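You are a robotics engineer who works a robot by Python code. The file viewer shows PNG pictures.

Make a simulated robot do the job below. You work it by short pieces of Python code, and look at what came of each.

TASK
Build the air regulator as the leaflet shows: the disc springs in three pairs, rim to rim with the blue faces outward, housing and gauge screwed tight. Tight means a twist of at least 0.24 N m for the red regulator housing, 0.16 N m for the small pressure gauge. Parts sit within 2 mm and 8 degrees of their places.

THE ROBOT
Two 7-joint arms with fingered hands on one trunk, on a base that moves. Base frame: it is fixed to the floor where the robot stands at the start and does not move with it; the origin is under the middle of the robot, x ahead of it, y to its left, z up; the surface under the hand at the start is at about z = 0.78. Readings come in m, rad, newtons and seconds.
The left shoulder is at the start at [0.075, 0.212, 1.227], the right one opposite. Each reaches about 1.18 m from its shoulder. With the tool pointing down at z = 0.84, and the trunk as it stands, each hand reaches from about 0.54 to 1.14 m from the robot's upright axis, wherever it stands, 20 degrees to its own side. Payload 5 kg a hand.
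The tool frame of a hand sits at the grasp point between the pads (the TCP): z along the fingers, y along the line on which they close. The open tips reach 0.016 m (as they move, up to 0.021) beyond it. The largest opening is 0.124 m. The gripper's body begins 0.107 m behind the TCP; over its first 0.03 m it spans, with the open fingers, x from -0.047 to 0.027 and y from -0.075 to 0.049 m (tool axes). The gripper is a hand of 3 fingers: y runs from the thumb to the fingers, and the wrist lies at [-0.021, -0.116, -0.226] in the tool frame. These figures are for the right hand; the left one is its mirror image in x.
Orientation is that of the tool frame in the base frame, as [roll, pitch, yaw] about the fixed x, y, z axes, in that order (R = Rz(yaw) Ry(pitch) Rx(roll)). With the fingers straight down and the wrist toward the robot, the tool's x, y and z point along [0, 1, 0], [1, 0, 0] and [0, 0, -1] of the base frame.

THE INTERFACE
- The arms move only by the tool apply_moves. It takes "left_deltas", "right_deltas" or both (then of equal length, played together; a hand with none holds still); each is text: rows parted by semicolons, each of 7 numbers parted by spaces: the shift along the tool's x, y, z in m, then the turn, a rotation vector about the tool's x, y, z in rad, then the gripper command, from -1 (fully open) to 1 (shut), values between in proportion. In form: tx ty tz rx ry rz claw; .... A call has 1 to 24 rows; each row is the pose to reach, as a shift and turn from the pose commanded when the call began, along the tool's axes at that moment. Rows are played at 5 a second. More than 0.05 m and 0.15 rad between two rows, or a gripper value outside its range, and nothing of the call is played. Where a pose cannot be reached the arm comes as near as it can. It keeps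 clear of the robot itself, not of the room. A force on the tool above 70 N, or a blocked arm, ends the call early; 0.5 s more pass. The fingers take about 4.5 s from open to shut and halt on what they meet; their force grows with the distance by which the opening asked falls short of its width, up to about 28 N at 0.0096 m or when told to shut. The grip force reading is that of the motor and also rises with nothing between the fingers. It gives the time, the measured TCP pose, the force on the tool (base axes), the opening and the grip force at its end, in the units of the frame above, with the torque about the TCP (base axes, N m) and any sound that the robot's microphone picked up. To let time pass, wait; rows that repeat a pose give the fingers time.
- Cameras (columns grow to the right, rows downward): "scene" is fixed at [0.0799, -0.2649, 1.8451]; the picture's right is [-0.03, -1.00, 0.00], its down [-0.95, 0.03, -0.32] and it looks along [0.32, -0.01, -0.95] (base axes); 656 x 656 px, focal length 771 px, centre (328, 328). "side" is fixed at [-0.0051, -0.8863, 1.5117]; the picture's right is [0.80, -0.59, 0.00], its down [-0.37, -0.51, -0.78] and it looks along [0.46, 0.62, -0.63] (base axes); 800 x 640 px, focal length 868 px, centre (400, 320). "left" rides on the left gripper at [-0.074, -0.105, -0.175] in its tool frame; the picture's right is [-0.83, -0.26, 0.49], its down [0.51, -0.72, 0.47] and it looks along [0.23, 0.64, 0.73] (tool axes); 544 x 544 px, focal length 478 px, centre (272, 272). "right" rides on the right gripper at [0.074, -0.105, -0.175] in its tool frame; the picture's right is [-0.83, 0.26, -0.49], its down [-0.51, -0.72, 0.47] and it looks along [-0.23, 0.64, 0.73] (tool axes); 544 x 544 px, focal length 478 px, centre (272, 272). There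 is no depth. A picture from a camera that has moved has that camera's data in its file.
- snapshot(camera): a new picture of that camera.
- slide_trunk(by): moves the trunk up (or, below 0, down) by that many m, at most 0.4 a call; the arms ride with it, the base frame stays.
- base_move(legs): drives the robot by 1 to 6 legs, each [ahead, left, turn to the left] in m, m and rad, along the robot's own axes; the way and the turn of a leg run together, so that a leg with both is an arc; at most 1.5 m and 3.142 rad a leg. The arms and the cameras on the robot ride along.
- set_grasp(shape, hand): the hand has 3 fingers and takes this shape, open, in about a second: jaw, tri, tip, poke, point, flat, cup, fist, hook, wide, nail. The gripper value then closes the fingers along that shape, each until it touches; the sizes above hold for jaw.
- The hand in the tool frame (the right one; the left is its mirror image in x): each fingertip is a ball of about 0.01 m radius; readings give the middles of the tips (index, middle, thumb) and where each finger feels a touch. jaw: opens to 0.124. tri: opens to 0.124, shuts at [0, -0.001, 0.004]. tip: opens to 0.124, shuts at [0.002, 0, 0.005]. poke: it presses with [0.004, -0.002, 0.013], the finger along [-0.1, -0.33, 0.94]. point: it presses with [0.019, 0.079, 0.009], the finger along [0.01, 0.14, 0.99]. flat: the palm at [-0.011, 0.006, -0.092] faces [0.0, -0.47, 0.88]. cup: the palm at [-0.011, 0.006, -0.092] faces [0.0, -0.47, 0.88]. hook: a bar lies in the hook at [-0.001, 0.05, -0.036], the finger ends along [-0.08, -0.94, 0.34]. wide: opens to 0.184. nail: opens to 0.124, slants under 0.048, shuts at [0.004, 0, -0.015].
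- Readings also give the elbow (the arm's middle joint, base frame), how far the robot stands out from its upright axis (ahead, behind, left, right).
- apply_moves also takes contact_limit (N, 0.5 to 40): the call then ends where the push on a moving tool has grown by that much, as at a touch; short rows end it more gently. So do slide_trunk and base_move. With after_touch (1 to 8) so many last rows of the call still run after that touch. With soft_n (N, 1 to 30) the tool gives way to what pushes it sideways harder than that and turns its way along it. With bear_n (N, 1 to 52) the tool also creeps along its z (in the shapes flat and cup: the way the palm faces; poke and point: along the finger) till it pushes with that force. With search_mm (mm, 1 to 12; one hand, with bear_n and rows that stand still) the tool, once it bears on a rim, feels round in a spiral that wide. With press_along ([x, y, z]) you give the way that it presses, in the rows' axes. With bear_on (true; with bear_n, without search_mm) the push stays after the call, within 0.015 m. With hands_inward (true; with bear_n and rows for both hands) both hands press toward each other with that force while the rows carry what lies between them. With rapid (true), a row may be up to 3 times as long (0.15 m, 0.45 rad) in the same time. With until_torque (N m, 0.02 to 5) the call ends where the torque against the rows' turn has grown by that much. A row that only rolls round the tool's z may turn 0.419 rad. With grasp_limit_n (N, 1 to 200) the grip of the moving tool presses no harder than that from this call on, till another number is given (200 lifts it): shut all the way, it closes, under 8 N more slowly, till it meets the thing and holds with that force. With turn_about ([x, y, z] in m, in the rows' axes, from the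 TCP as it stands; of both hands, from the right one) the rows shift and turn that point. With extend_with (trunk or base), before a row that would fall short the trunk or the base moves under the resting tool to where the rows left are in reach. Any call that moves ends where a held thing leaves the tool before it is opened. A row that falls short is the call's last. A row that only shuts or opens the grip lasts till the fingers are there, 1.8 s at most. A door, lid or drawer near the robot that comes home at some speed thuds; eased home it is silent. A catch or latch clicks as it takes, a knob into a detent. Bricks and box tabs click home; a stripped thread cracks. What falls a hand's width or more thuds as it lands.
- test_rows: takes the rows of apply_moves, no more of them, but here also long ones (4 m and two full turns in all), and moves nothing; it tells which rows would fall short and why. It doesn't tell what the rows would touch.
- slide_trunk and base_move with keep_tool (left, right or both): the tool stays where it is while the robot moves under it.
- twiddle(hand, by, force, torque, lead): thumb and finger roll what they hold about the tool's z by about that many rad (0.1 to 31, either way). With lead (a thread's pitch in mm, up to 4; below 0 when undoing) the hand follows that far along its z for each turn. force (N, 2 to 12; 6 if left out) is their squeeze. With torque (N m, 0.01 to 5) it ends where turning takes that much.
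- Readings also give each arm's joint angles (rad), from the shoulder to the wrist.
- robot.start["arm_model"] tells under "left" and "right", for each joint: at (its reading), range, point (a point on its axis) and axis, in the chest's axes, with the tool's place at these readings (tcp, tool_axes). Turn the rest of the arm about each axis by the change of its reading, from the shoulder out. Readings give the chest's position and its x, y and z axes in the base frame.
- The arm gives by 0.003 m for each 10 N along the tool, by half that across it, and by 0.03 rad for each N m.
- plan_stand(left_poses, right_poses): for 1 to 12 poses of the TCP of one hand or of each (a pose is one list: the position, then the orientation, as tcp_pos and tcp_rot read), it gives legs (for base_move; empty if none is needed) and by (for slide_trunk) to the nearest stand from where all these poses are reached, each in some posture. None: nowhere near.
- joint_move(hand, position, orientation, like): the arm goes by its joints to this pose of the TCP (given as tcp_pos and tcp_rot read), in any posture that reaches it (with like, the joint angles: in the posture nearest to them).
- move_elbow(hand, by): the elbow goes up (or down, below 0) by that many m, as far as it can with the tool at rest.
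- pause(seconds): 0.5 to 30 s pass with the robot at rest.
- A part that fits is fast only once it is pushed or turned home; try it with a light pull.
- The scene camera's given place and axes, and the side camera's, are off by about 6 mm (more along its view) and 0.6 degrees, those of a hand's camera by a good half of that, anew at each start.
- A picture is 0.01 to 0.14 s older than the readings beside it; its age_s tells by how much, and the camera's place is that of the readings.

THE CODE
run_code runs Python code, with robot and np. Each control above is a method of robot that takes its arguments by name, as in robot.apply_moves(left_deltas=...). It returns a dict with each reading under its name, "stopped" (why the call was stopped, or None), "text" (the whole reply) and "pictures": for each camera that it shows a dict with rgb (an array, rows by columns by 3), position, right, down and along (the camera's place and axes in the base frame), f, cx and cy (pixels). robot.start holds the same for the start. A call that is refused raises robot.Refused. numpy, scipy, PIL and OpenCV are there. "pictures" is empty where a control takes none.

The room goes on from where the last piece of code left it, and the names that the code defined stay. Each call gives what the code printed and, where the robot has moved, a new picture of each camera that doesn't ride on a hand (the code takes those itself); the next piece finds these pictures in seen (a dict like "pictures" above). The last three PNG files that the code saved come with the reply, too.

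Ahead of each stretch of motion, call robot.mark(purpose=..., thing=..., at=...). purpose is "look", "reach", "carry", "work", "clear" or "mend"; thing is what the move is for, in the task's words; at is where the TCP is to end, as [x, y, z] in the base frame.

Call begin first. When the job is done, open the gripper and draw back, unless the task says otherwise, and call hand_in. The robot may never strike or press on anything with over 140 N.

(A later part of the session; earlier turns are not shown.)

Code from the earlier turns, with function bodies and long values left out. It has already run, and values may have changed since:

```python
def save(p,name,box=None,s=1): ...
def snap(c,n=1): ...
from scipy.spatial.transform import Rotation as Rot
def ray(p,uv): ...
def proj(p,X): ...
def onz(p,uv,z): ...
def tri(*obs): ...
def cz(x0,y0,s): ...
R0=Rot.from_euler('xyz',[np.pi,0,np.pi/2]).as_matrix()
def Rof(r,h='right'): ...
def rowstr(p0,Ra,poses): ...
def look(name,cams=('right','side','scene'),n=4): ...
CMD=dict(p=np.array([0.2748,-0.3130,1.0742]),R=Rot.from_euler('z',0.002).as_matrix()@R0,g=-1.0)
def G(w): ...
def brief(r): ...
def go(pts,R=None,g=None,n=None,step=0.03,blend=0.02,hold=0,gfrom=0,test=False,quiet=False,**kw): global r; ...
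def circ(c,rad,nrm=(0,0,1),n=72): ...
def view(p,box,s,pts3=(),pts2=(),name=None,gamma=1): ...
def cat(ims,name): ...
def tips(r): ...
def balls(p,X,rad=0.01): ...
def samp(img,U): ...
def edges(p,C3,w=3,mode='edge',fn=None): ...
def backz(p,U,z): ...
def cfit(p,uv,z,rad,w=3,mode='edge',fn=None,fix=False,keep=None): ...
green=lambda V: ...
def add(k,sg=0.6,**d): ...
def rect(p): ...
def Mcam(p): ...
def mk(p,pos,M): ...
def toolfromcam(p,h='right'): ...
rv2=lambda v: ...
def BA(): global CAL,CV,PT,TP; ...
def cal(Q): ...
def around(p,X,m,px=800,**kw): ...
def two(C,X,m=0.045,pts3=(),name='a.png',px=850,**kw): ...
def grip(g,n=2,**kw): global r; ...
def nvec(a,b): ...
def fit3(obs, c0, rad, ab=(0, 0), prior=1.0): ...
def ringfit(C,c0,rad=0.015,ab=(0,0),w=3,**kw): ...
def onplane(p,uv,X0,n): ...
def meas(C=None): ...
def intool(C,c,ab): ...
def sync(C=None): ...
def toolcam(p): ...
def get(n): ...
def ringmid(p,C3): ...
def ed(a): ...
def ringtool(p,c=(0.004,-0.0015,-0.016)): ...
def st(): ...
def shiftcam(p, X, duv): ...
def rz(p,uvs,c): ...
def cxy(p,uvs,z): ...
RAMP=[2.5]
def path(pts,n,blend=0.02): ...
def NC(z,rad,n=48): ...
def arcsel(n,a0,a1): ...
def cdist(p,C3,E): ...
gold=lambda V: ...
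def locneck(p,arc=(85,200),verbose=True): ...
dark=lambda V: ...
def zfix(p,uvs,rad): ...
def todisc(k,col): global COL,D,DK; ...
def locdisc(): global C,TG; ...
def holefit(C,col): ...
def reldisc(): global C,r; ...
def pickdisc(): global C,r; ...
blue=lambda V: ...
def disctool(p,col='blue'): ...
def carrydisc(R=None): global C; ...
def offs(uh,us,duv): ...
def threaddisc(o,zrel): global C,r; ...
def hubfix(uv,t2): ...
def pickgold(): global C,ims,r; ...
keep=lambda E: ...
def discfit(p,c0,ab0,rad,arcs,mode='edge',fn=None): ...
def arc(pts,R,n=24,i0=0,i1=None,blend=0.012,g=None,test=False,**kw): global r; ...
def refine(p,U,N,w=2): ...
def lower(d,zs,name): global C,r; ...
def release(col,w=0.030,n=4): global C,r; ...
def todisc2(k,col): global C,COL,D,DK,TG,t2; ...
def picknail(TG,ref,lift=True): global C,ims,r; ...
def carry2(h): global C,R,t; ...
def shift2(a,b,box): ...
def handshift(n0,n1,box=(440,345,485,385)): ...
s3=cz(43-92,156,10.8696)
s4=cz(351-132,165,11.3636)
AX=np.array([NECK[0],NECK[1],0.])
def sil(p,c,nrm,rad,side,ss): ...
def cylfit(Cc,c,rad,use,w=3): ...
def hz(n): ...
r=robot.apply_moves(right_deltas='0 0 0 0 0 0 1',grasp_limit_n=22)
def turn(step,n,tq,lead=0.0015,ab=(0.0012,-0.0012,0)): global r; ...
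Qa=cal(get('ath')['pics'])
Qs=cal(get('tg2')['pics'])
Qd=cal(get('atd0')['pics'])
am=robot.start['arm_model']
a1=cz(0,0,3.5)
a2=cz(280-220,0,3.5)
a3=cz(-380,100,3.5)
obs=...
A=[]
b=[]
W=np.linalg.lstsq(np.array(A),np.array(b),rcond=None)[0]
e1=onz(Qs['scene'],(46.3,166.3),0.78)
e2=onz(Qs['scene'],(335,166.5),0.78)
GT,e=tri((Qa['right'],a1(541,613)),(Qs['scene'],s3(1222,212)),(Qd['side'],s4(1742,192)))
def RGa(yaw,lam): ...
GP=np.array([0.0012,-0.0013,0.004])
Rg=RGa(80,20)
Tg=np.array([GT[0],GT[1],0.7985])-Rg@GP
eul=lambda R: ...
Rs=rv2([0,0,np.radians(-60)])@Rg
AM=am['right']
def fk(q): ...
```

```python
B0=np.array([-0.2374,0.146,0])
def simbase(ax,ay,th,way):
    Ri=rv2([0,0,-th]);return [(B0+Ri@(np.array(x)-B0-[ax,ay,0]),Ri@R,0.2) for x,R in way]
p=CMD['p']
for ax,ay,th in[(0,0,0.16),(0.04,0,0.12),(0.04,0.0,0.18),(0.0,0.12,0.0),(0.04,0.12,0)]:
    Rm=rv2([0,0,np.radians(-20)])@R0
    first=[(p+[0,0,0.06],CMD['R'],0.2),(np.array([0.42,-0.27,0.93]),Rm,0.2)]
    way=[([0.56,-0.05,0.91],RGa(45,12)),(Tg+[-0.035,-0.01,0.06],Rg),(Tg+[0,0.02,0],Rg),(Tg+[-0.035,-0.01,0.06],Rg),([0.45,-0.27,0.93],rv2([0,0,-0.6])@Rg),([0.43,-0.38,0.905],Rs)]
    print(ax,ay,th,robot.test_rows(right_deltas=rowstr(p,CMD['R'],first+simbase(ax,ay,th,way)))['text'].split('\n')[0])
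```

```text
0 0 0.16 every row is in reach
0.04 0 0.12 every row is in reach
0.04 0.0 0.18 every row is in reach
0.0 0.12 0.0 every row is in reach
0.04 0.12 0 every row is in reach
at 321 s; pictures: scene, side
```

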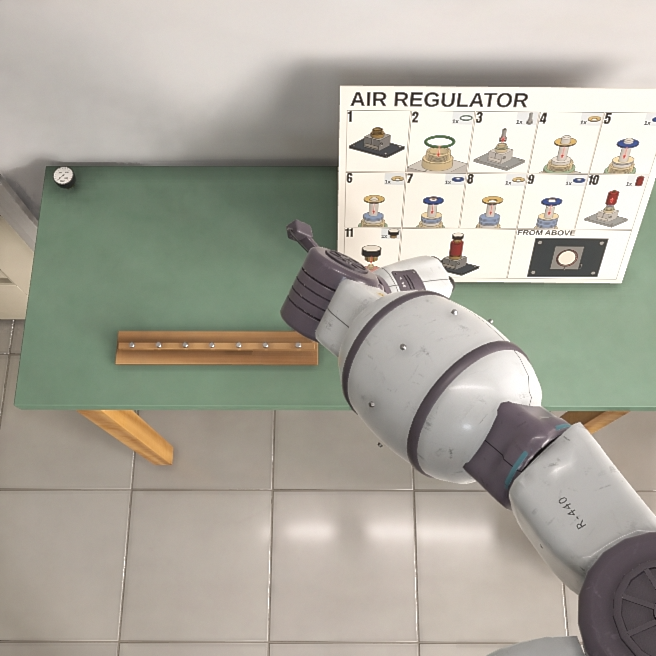

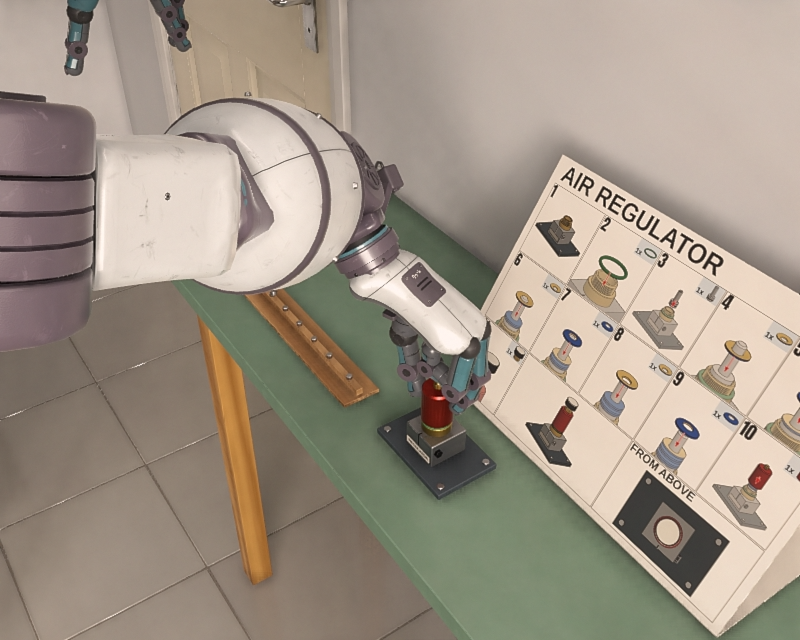

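```python
robot.mark(purpose='clear',thing='red regulator housing',at=[0.42,-0.27,0.93])
r=robot.apply_moves(right_deltas='0 0 0 0 0 0 %.5f'%G(0.050));CMD['g']=G(0.050);st();print(r['right_moment'])
p=CMD['p']
arc([p+[0,0,0.056],[0.42,-0.27,0.93]],rv2([0,0,np.radians(-20)])@R0,n=12,i0=2,i1=12,blend=0.018)
robot.mark(purpose='reach',thing='small pressure gauge',at=Tg.tolist())
r=robot.base_move(legs=[[0.02,0,0.16]]);print(r['text'])
C=cal(look('turned',n=5));sync(C);print(CMD)
cat([around(C['side'],AX+[0,0,0.855],0.05,800,gamma=0.8),around(C['scene'],AX+[0,0,0.855],0.05,800,gamma=0.8)],'a.png')
```

```text
323.0 0.0501 0.0 [[0.0013, 0.0354, 0.0051], [-0.0129, -0.0051, -0.0573], [-0.0001, -0.0364, 0.004]] None [0.07, 0.11, 0.07] None
[-0.02, -0.04, -0.01]
325.9 0.0501 0.1 [[0.0013, 0.0354, 0.0051], [-0.0129, -0.0051, -0.0573], [-0.0001, -0.0364, 0.004]] None None None
clock: 327.6
left_tcp_pos: [0.3664, 0.2812, 1.0756]
left_tcp_rot: [-3.141, 0.0, 1.731]
left_ft_force: [0.2, -0.8, 0.9]
left_moment: [0.0, 0.0, 0.02]
left_gripper_width: 0.1239
left_gripper_force: 0.1
left_shape: jaw
left_fingertips: [[-0.0091, 0.0717, 0.0047], [0.0163, 0.0715, 0.0049], [0.0004, -0.072, 0.0021]]
left_joint angles: [1.656, 0.564, -0.944, 2.297, 0.841, -2.009, 1.278]
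left_elbow: [0.1723, 0.6604, 1.0817]
right_tcp_pos: [0.4981, -0.1585, 0.9306]
right_tcp_rot: [-3.141, 0.003, 1.372]
right_ft_force: [0.0, 0.0, 0.7]
right_moment: [0.0, -0.03, -0.01]
right_gripper_width: 0.0501
right_gripper_force: 0.0
right_shape: tip
right_fingertips: [[0.0013, 0.0354, 0.0051], [-0.0129, -0.0051, -0.0573], [-0.0001, -0.0364, 0.004]]
right_joint angles: [-0.44, 1.861, 0.67, 2.131, 0.892, -1.049, 1.419]
right_elbow: [0.1043, -0.4721, 1.3012]
trunk travel left (down, up): [-0.422, 0.142]
robot x, y, heading: [-0.2211, 0.1483, 0.162]
stands out: [0.723, 0.263, 0.534, 0.755]
chest position: [-0.1628, 0.159, 1.237]
chest axes: [[0.8708, 0.1411, -0.471], [-0.1598, 0.9872, 0.0003], [0.465, 0.075, 0.8821]]
{'p': array([ 0.4986, -0.1589,  0.9307]), 'R': array([[ 0.1975,  0.9803, -0.0012],
       [ 0.9803, -0.1975, -0.0028],
       [-0.003 , -0.0006, -1.    ]]), 'g': 0.19354838709677413}
box [390, 356] scale 8.5106
box [365, 278] scale 10.8108
at 328 s; pictures: scene, side, a.png
```

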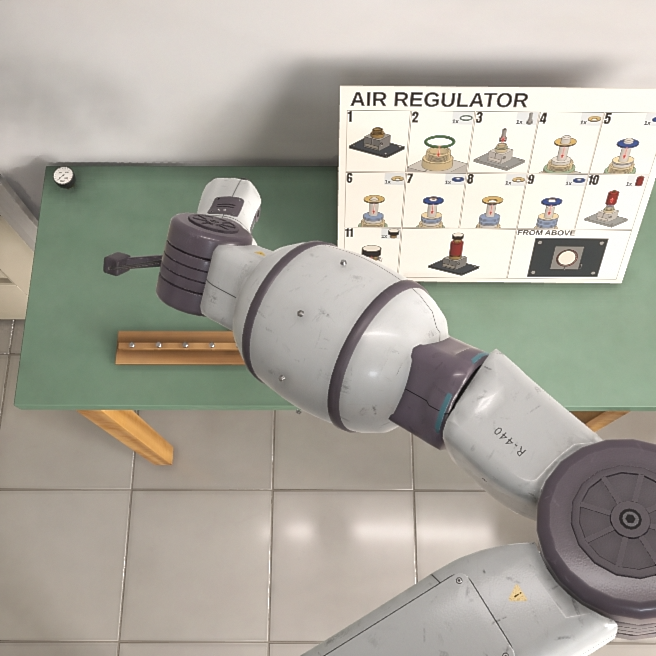

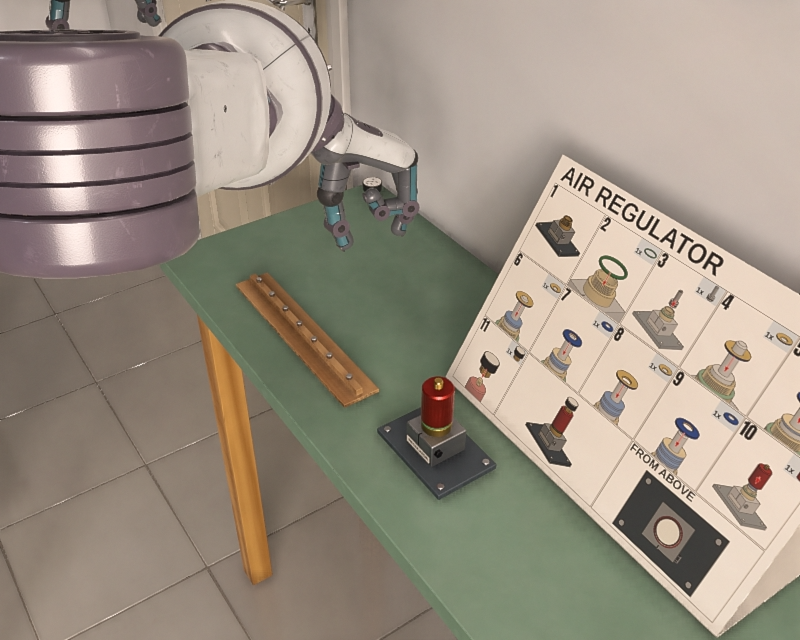

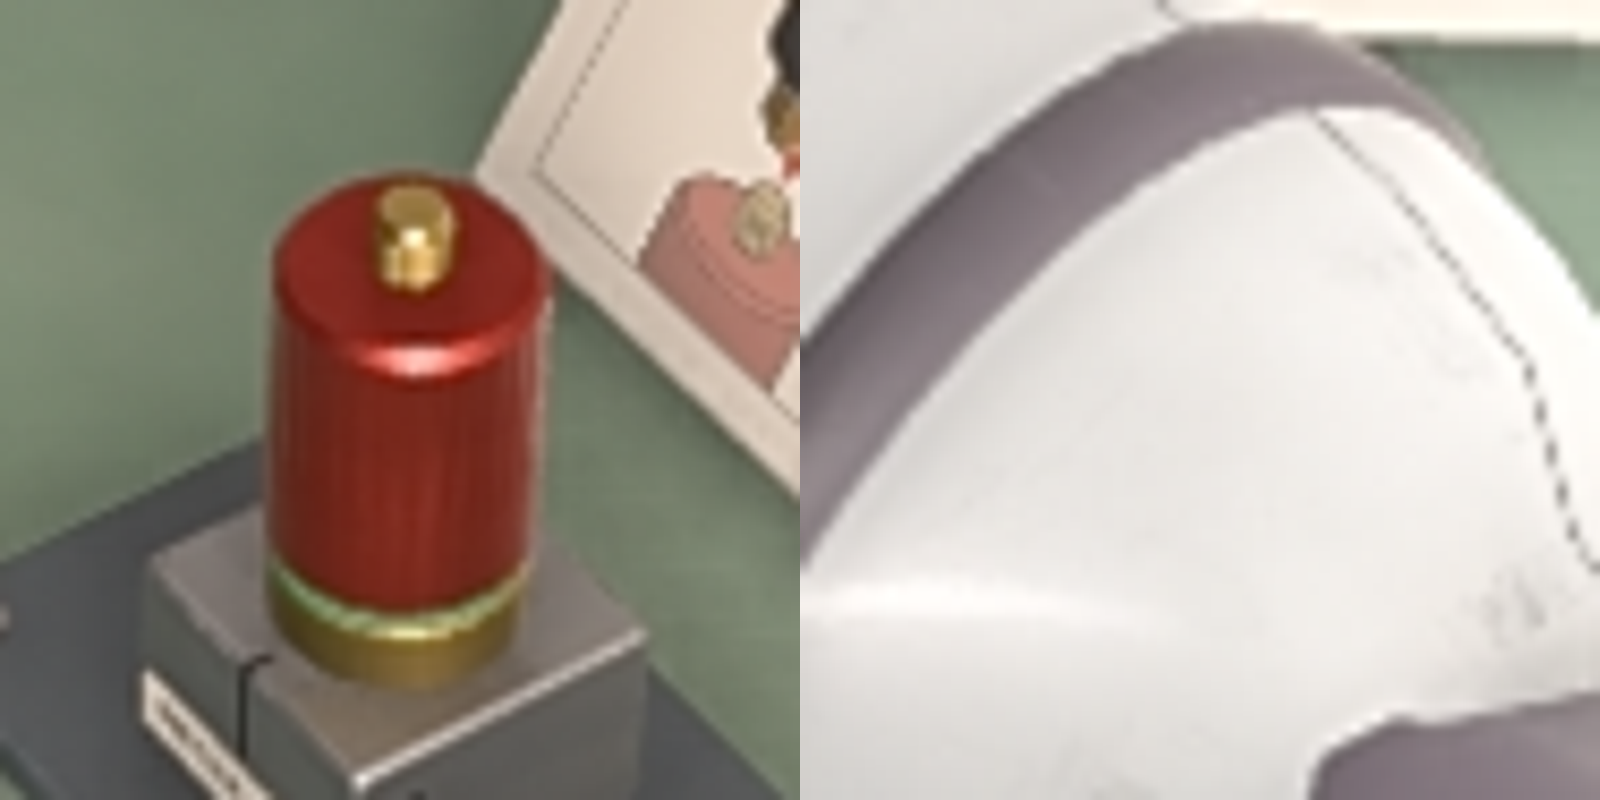

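```python
HM=np.array([[0.001,0.036,0.005,0.011],[0.004,0.044,-0.018,0.014],[0.01,0.052,-0.04,0.016],[-0.022,0.041,-0.04,0.017],[-0.025,0.04,-0.095,0.018],[0.018,0.04,-0.095,0.018],[-0.03,0.0,-0.13,0.02],[-0.03,-0.05,-0.14,0.022],[0,-0.037,0.003,0.012],[0,-0.048,-0.025,0.017],[-0.021,-0.116,-0.226,0.065]])
zt=Rg[:,2];pts=[[0.58,0.0,0.90],Tg-zt*0.065,Tg-zt*0.016]
X,s=path(np.r_[[CMD['p']],pts],21,0.02);rv=Rot.from_matrix(CMD['R'].T@Rg).as_rotvec();u=np.clip(np.arange(1,22)/16,0,1);u=0.6*u+0.4*(3*u*u-2*u**3)
mx=[((X[i]+HM[:,:3]@(CMD['R']@rv2(rv*u[i])).T)[:,0]+HM[:,3]).max() for i in range(21)];print(np.round(mx,3),((Tg+HM[:,:3]@Rg.T)[:,0]+HM[:,3]).round(3),np.diff(u).max()*np.linalg.norm(rv))
rows=rowstr(CMD['p'],CMD['R'],[(X[i],CMD['R']@rv2(rv*u[i]),CMD['g']) for i in range(21)]+[(Tg,Rg,CMD['g'])]);tx=robot.test_rows(right_deltas=rows)['text'];print(tx)
if max(mx)<0.728 and tx.startswith('every'):
    arc(pts,Rg,n=21,i0=0,i1=16,blend=0.02)
    C=cal(look('atga',n=4));t,R=C['right']['tool'];print(t,r['right_tcp_pos'],CMD['p'],Rot.from_matrix(Rg.T@Rof(r)).as_rotvec(),r['right_joint angles'])
    two(C,GT,m=0.05,pts3=[circ(GT,0.015,n=36),tips(r)],gamma=0.7,name='b.png')
```

```text
[0.569 0.574 0.581 0.588 0.594 0.601 0.61  0.617 0.624 0.631 0.64  0.648 0.656 0.664 0.673 0.682 0.694 0.703 0.71  0.714 0.715] [0.708 0.702 0.692 0.721 0.705 0.666 0.694 0.684 0.697 0.691 0.678] 0.1218945380577994
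every row is in reach
right fingertips at the last pose, as now bent (base frame): [[0.696, 0.151, 0.799], [0.682, 0.112, 0.861], [0.685, 0.081, 0.798]]
332.5 0.0501 0.0 [[0.0013, 0.0354, 0.0051], [-0.0129, -0.0051, -0.0573], [-0.0001, -0.0364, 0.004]] None None None
[0.6841 0.1169 0.8166] [0.6845, 0.1166, 0.8163] [0.6848 0.1175 0.8177] [-0.0033  0.0051 -0.0017] [-0.855, 2.56, 0.724, 1.41, -0.492, 0.232, 1.765]
box [161, 271] scale 3.972
box [341, 151] scale 13.7097
at 332 s; pictures: scene, side, b.png
```

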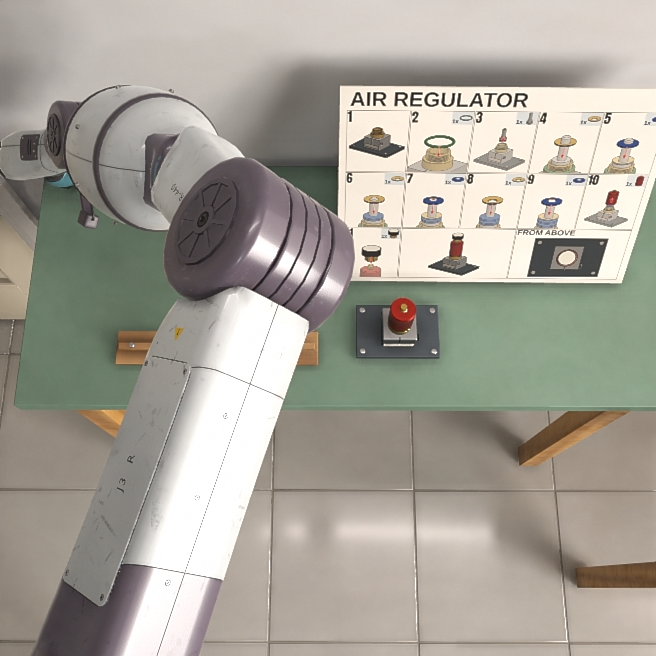

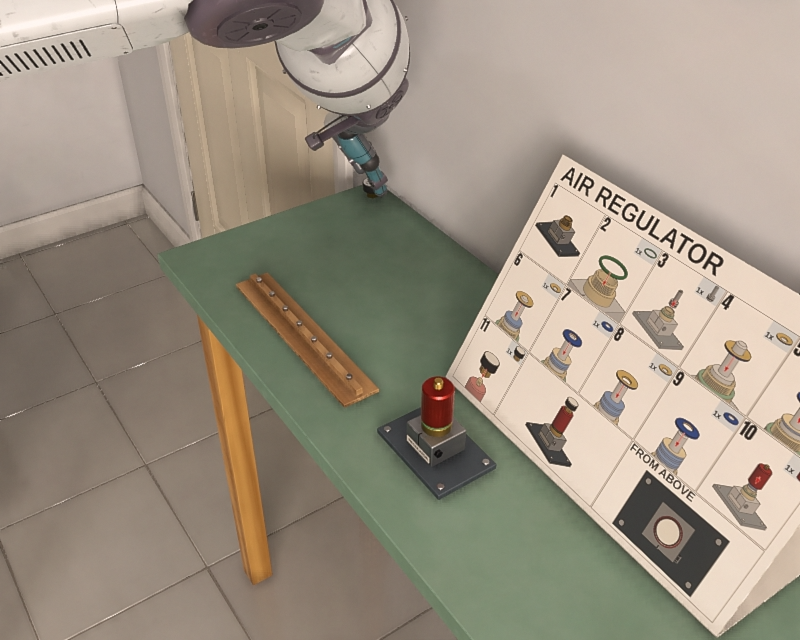

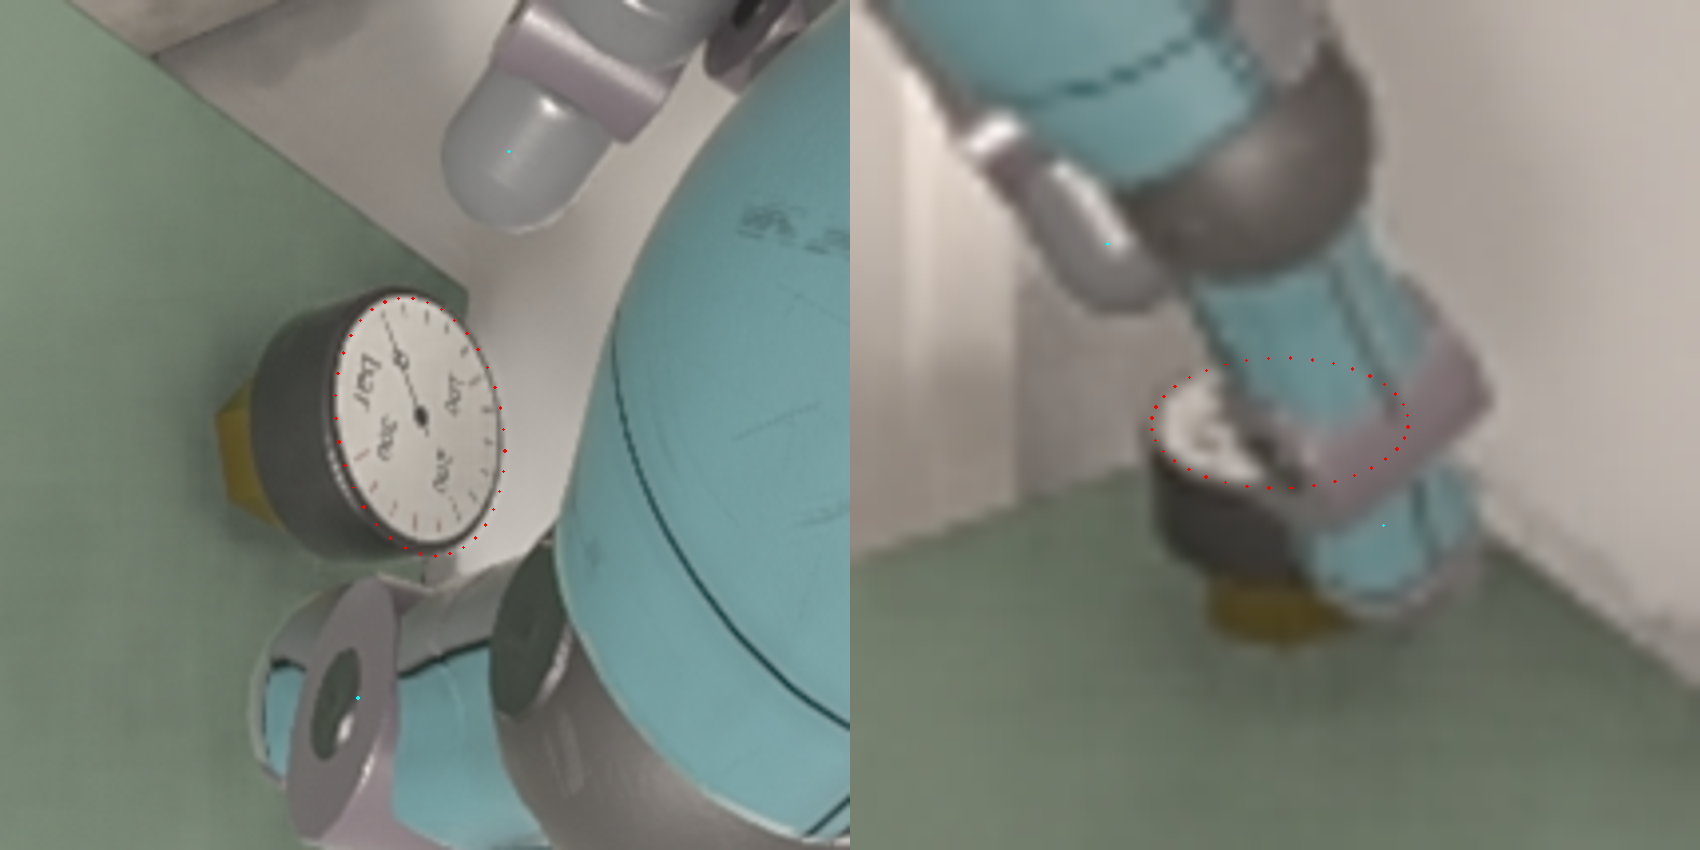

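```python
p=C['right'];p=shiftcam(p,GT,np.array(cz(161,271,3.972)(420,417))-proj(p,GT));t,R=p['tool']
v=ray(p,proj(p,GT))[1];prior=0.35*np.array(r['right_tcp_pos'])+0.35*t+0.3*CMD['p'];t2=t+v*((prior-t)@v)
TG=CMD['p']+(np.array([GT[0],GT[1],0.7985])-R@GP-t2);print(t2,TG-Tg)
go([TG],n=6,quiet=True);print(r['right_ft_force']);im0=snap('right',2)
r=robot.apply_moves(right_deltas='0 0 0 0 0 0 1',grasp_limit_n=10);CMD['g']=1;st();print(r['right_ft_force'])
C=cal(look('gripga',n=4));t,R=C['right']['tool'];print(t,R.T@(GT-t))
cat([view(q,(180,280,360,460),4,gamma=0.7) for q in(im0,C['right'])]+[around(C['side'],GT,0.04,500,gamma=0.7)],'c.png')
cat([around(C[k],AX+[0,0,0.88],0.025,800,gamma=0.8,pts3=[circ(AX+[0,0,0.8875],0.0035,n=16),circ(AX+[0,0,0.8775],0.016,n=36)]) for k in('side','scene')],'a.png')
```

```text
[0.6848 0.1162 0.8167] [0.     0.0013 0.001 ]
cmd [0.6903 0.1183 0.8037] meas-cmd [-0.0012  0.0001  0.0002]
[0.3, 0.1, 1.4]
335.7 0.0257 9.7 [[0.0024, 0.0208, 0.0044], [-0.013, -0.0046, -0.0631], [0.0001, -0.0259, 0.0032]] [[0.0021, 0.0142, 0.0051], None, [-0.0002, -0.017, 0.0046]] [0.23, 0.04, -0.17] None
[0.5, 0.2, 0.8]
[0.692  0.1184 0.8041] [ 0.0009 -0.0028 -0.0012]
box [347, 157] scale 10.0
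box [414, 362] scale 16.6667
box [384, 290] scale 21.0526
at 336 s; pictures: scene, side, c.png, a.png
```

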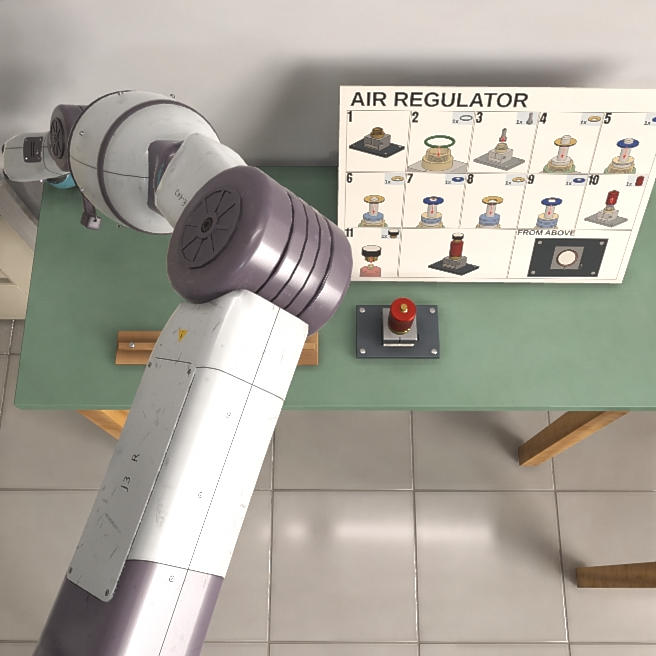

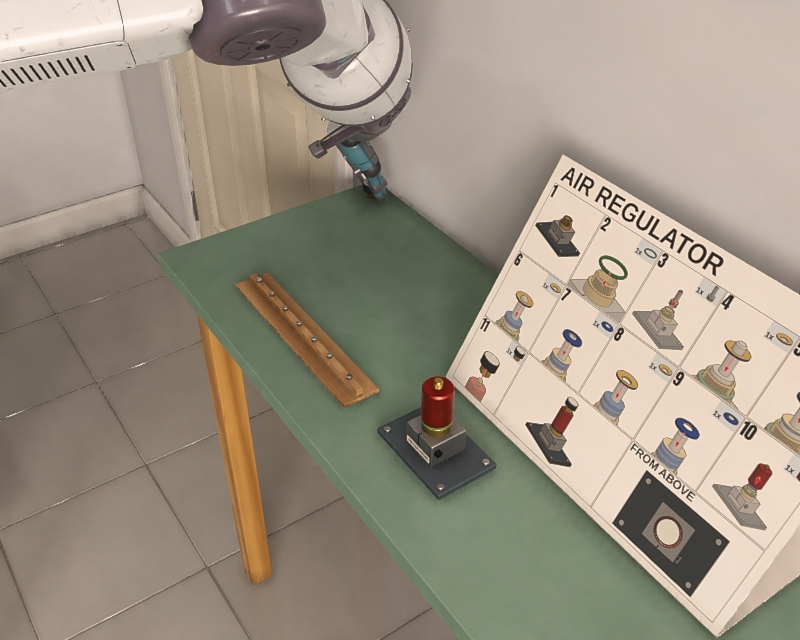

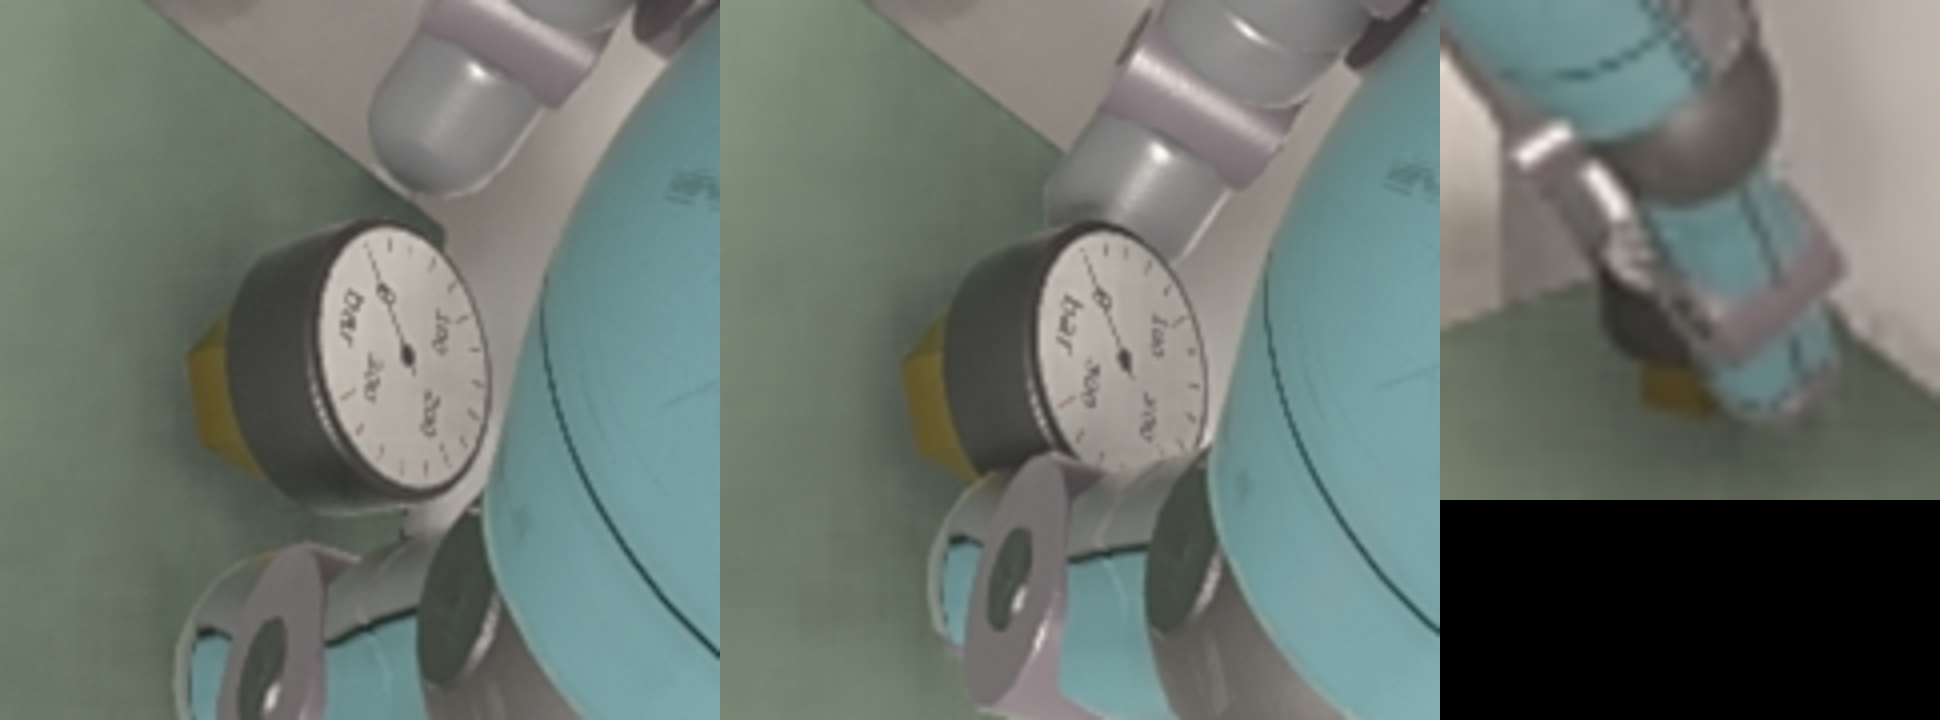

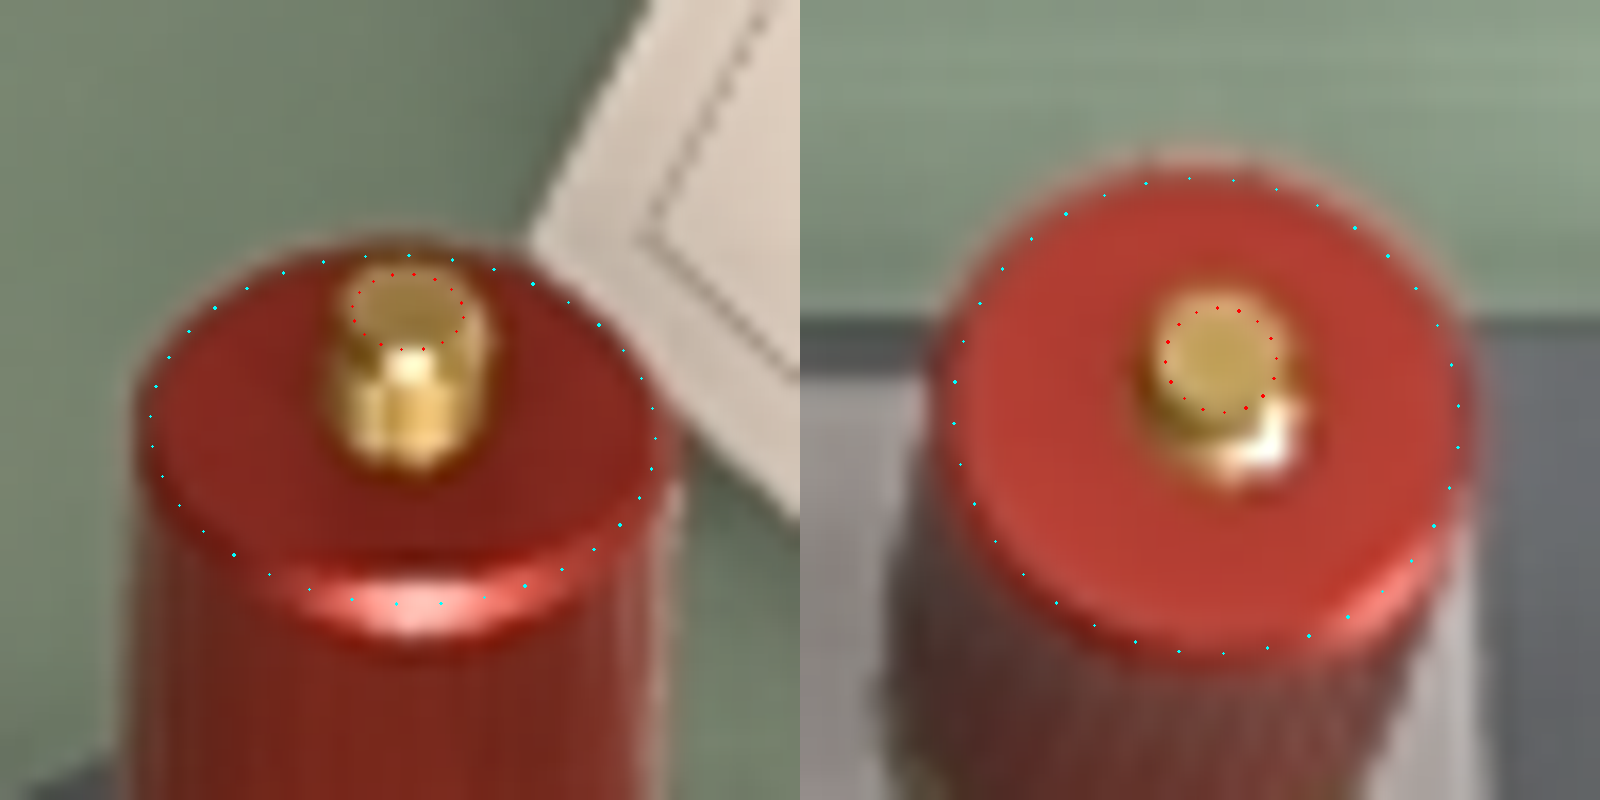

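```python
tt=(t+np.array(r['right_tcp_pos'])+CMD['p']-[0,0.001,0.0006])/3
g0=onz(mk(C['right'],C['right']['position']+(tt-t),Mcam(C['right'])),(281,370),0.8049)
Rm=Rot.from_matrix([R,Rof(r)]).mean().as_matrix();UP=Rm.T@[0,0,1];GTOP=R.T@(g0-tt);GB=GTOP-UP*0.025;print(GTOP,GTOP-UP*0.0062,GB,UP,CMD['R'].T@[0,0,1])
STUD=AX+[0.0001,-0.0001,0.8882]
Rs=rv2([0,0,np.radians(-68)])@CMD['R'];T=STUD+[0,0,0.003]-Rs@GB
robot.mark(purpose='carry',thing='small pressure gauge',at=(T-[0,0,0.005]).tolist())
p=CMD['p'];top=T[2]+0.022
pts=[p+[-0.006,0,0.03],p+[-0.05,-0.03,0.085],[0.50,-0.16,top],[0.44,-0.29,top],[T[0],T[1],top],T]
RAMP[0]=4
X,s=path(np.r_[[p],pts],24,0.016);rv=Rot.from_matrix(CMD['R'].T@Rs).as_rotvec();u=np.clip((np.arange(1,25)-5)/16,0,1);u=0.6*u+0.4*(3*u*u-2*u**3)
mx=[((X[i]+HM[:,:3]@(CMD['R']@rv2(rv*u[i])).T)[:,0]+HM[:,3]).max() for i in range(24)];print(np.c_[X,mx])
tx=robot.test_rows(right_deltas=rowstr(p,CMD['R'],[(X[i],CMD['R']@rv2(rv*u[i]),1) for i in range(1,24,2)]+[(T,rv2([0,0,-a])@Rs,1) for a in(0.5,1,1.3,1.6,1.9)]))['text'];print(tx)
RAMP[0]=2.5
```

```text
[-0.0013 -0.0017 -0.0009] [ 0.0008 -0.0019  0.0049] [ 0.0072 -0.0025  0.0226] [-0.3386  0.0313 -0.9404] [-0.342   0.0282 -0.9393]
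[[ 0.6895  0.1183  0.8077  0.7199]
 [ 0.6871  0.1183  0.8196  0.7175]
 [ 0.6805  0.1156  0.8377  0.7109]
 [ 0.6646  0.1048  0.8584  0.695 ]
 [ 0.646   0.0919  0.8815  0.6763]
 [ 0.6293  0.0688  0.8925  0.6616]
 [ 0.6135  0.0409  0.8979  0.648 ]
 [ 0.5978  0.013   0.9034  0.6347]
 [ 0.582  -0.0148  0.9088  0.6215]
 [ 0.5663 -0.0427  0.9142  0.6084]
 [ 0.5505 -0.0706  0.9196  0.5952]
 [ 0.5348 -0.0985  0.925   0.5819]
 [ 0.519  -0.1263  0.9304  0.5684]
 [ 0.5033 -0.1543  0.9357  0.5547]
 [ 0.4892 -0.1834  0.937   0.5423]
 [ 0.4756 -0.2128  0.937   0.5301]
 [ 0.462  -0.2423  0.937   0.5175]
 [ 0.4484 -0.2718  0.937   0.5047]
 [ 0.4386 -0.3024  0.937   0.4955]
 [ 0.4348 -0.3346  0.937   0.4939]
 [ 0.4316 -0.3627  0.9369  0.4923]
 [ 0.43   -0.3762  0.9301  0.4908]
 [ 0.4299 -0.3772  0.919   0.4906]
 [ 0.4299 -0.3773  0.915   0.4906]]
every row is in reach
right fingertips at the last pose, as now bent (base frame): [[0.427, -0.398, 0.91], [0.44, -0.372, 0.979], [0.431, -0.352, 0.912]]
at 336 s; pictures: scene, side
```

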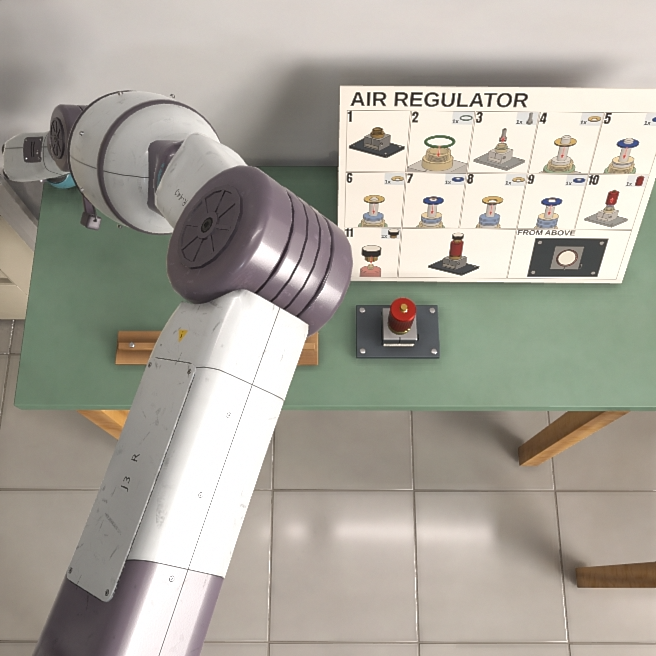

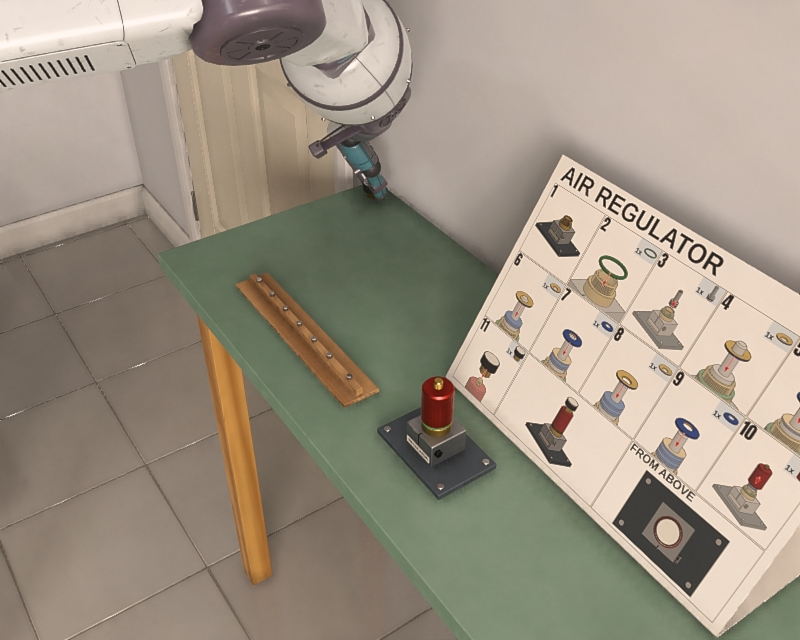

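```python
RAMP[0]=4;arc(pts,Rs,n=24,i0=5,i1=21,blend=0.016);RAMP[0]=2.5
C=cal(look('overga',n=6));C['right']=locneck(C['right']);t,R=C['right']['tool'];print(r['right_tcp_pos'],t+R@GB-STUD,R@UP,Rof(r)@UP,r['right_ft_force'])
two(C,STUD,m=0.042,pts3=[circ(t+R@GTOP,0.015,R@UP,36),circ(t+R@GB,0.0095,n=24),circ(AX+[0,0,0.878],0.0155,n=36)],gamma=0.7,name='b.png')
```

```text
341.0 0.0244 10.9 [[0.0024, 0.0208, 0.0044], [-0.012, -0.003, -0.0711], [-0.0002, -0.0264, 0.0039]] [[0.0018, 0.014, 0.0044], None, [-0.0002, -0.0166, 0.004]] None None
loc shift [ 1.3014 -0.6699] res 0.08 38 tool [ 0.4293 -0.3775  0.9153] vs cmd [-0.0005 -0.0002  0.0004]
[0.431, -0.3774, 0.9154] [-0.0005 -0.0001  0.0034] [0.0018 0.0016 1.    ] [0.0017 0.004  1.    ] [-0.7, -0.3, 0.0]
box [149, 292] scale 4.8851
box [399, 340] scale 10.625
at 341 s; pictures: scene, side, b.png
```

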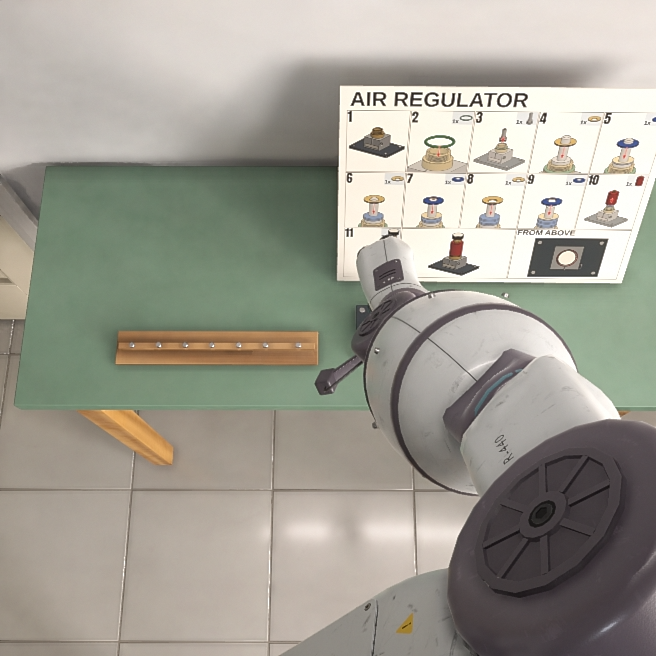

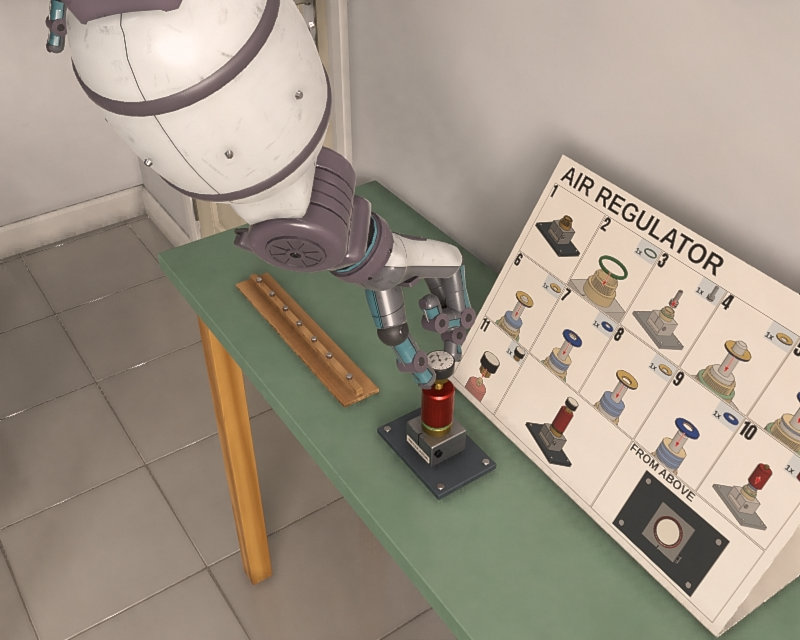

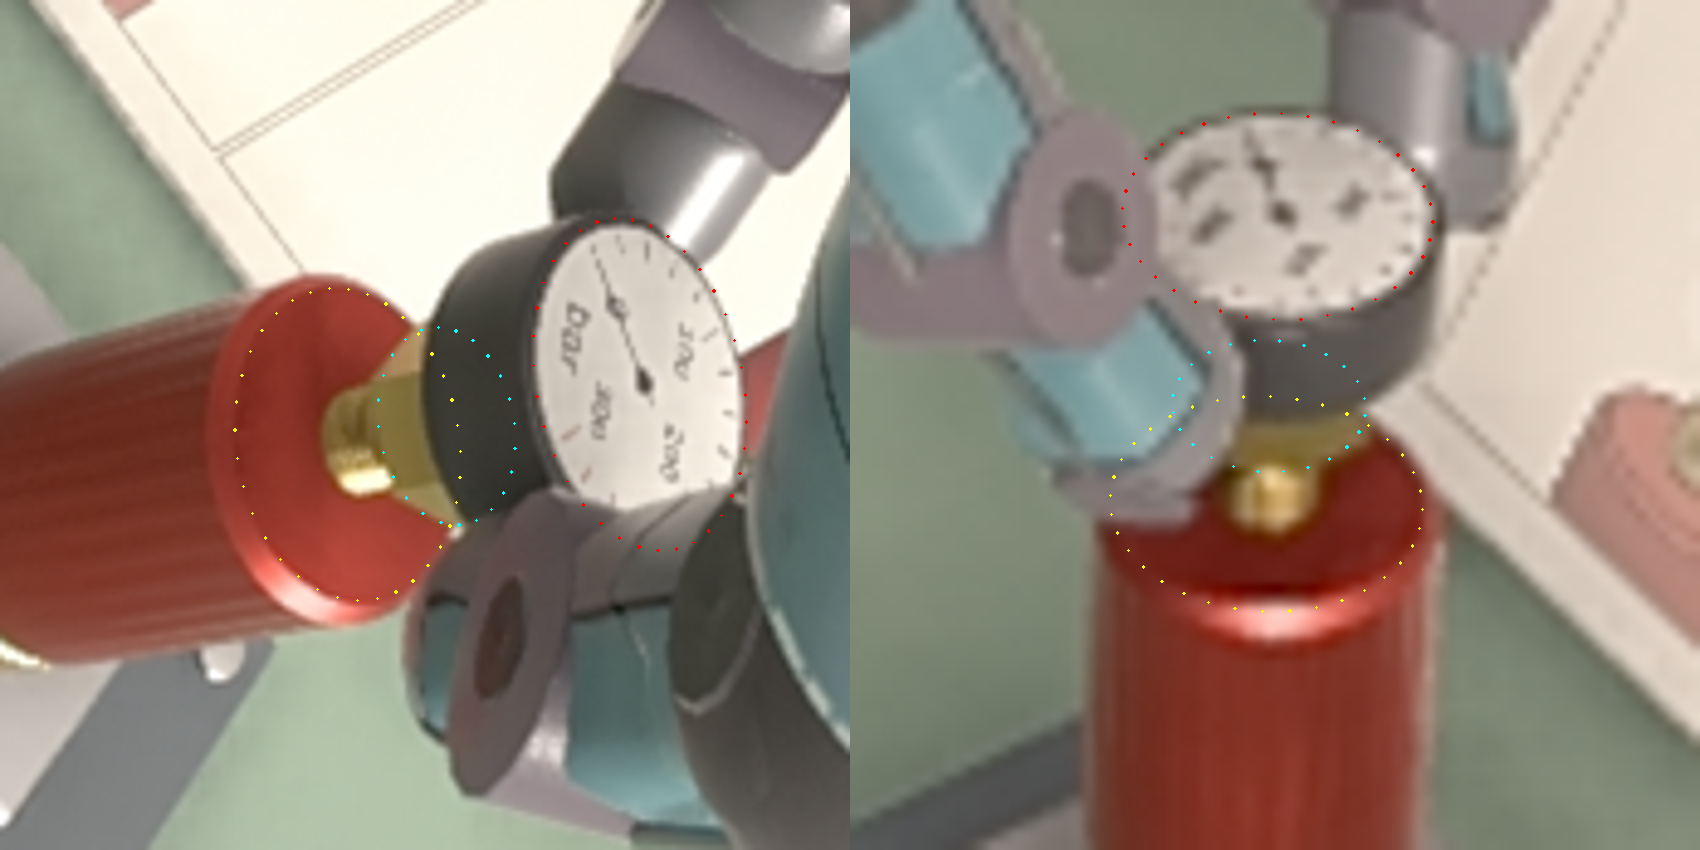

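```python
lum=lambda V:V.mean(-1)
def dialfit(Cc,c,cams=('right','side'),rad=0.0145):
    ab=np.zeros(2)
    for w in(3,1.5,1.2):
        obs=[]
        for k in cams:
            p=Cc[k];E,s,ok=edges(p,circ(c,rad,nvec(*ab),120),w,mode='fall',fn=lum)
            inner=lum(samp(np.asarray(p['rgb'],float),proj(p,circ(c,rad*0.9,nvec(*ab),120))[:,None]))[:,0]
            ok&=(inner>0.8*np.percentile(inner,80))&(s>0.4*np.percentile(s,80));obs.append((p,E[ok]))
        c,ab,e=fit3(obs,c,rad,ab)
    return c,ab,e,obs
for rad in(0.0142,0.0145):
    c,ab,e,obs=dialfit(C,t+R@GTOP,rad=rad);print(rad,c-STUD,np.degrees(ab),e,'bottom',c-0.025*nvec(*ab)-STUD)
    c0,ab0,e0,_=dialfit(cal(get('atga')['pics']),GT,('right',),rad);print('  table ref',c0-GT,np.degrees(ab0),e0)
ra=cz(149,292,4.8851);sa=cz(399-80,340,10.625)
print('hub',tri((C['right'],ra(644,384)),(C['side'],sa(1282,213)))[0]-STUD)
cat([view(get(n)['pics']['right'],(205,320,315,420),8,gamma=0.6) for n in('gripga','overga')],'c.png')
```

```text
0.0142 [-0.0002 -0.0002  0.028 ] [-0.3142  0.3824] 0.19071142079883804 bottom [-0.0001 -0.0004  0.003 ]
  table ref [-0.0013  0.0004  0.0005] [ 0.3402 -0.1214] 0.09060137508364037
0.0145 [-0.0006 -0.0003  0.0282] [ 0.6949 -0.1819] 0.20508892407038198 bottom [-0.0009 -0.0002  0.0032]
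  table ref [ 0.0019  0.0022 -0.0027] [ 0.3583 -0.1435] 0.08859537852583758
hub [-0.0003 -0.0003  0.0284]
at 341 s; pictures: c.png
```

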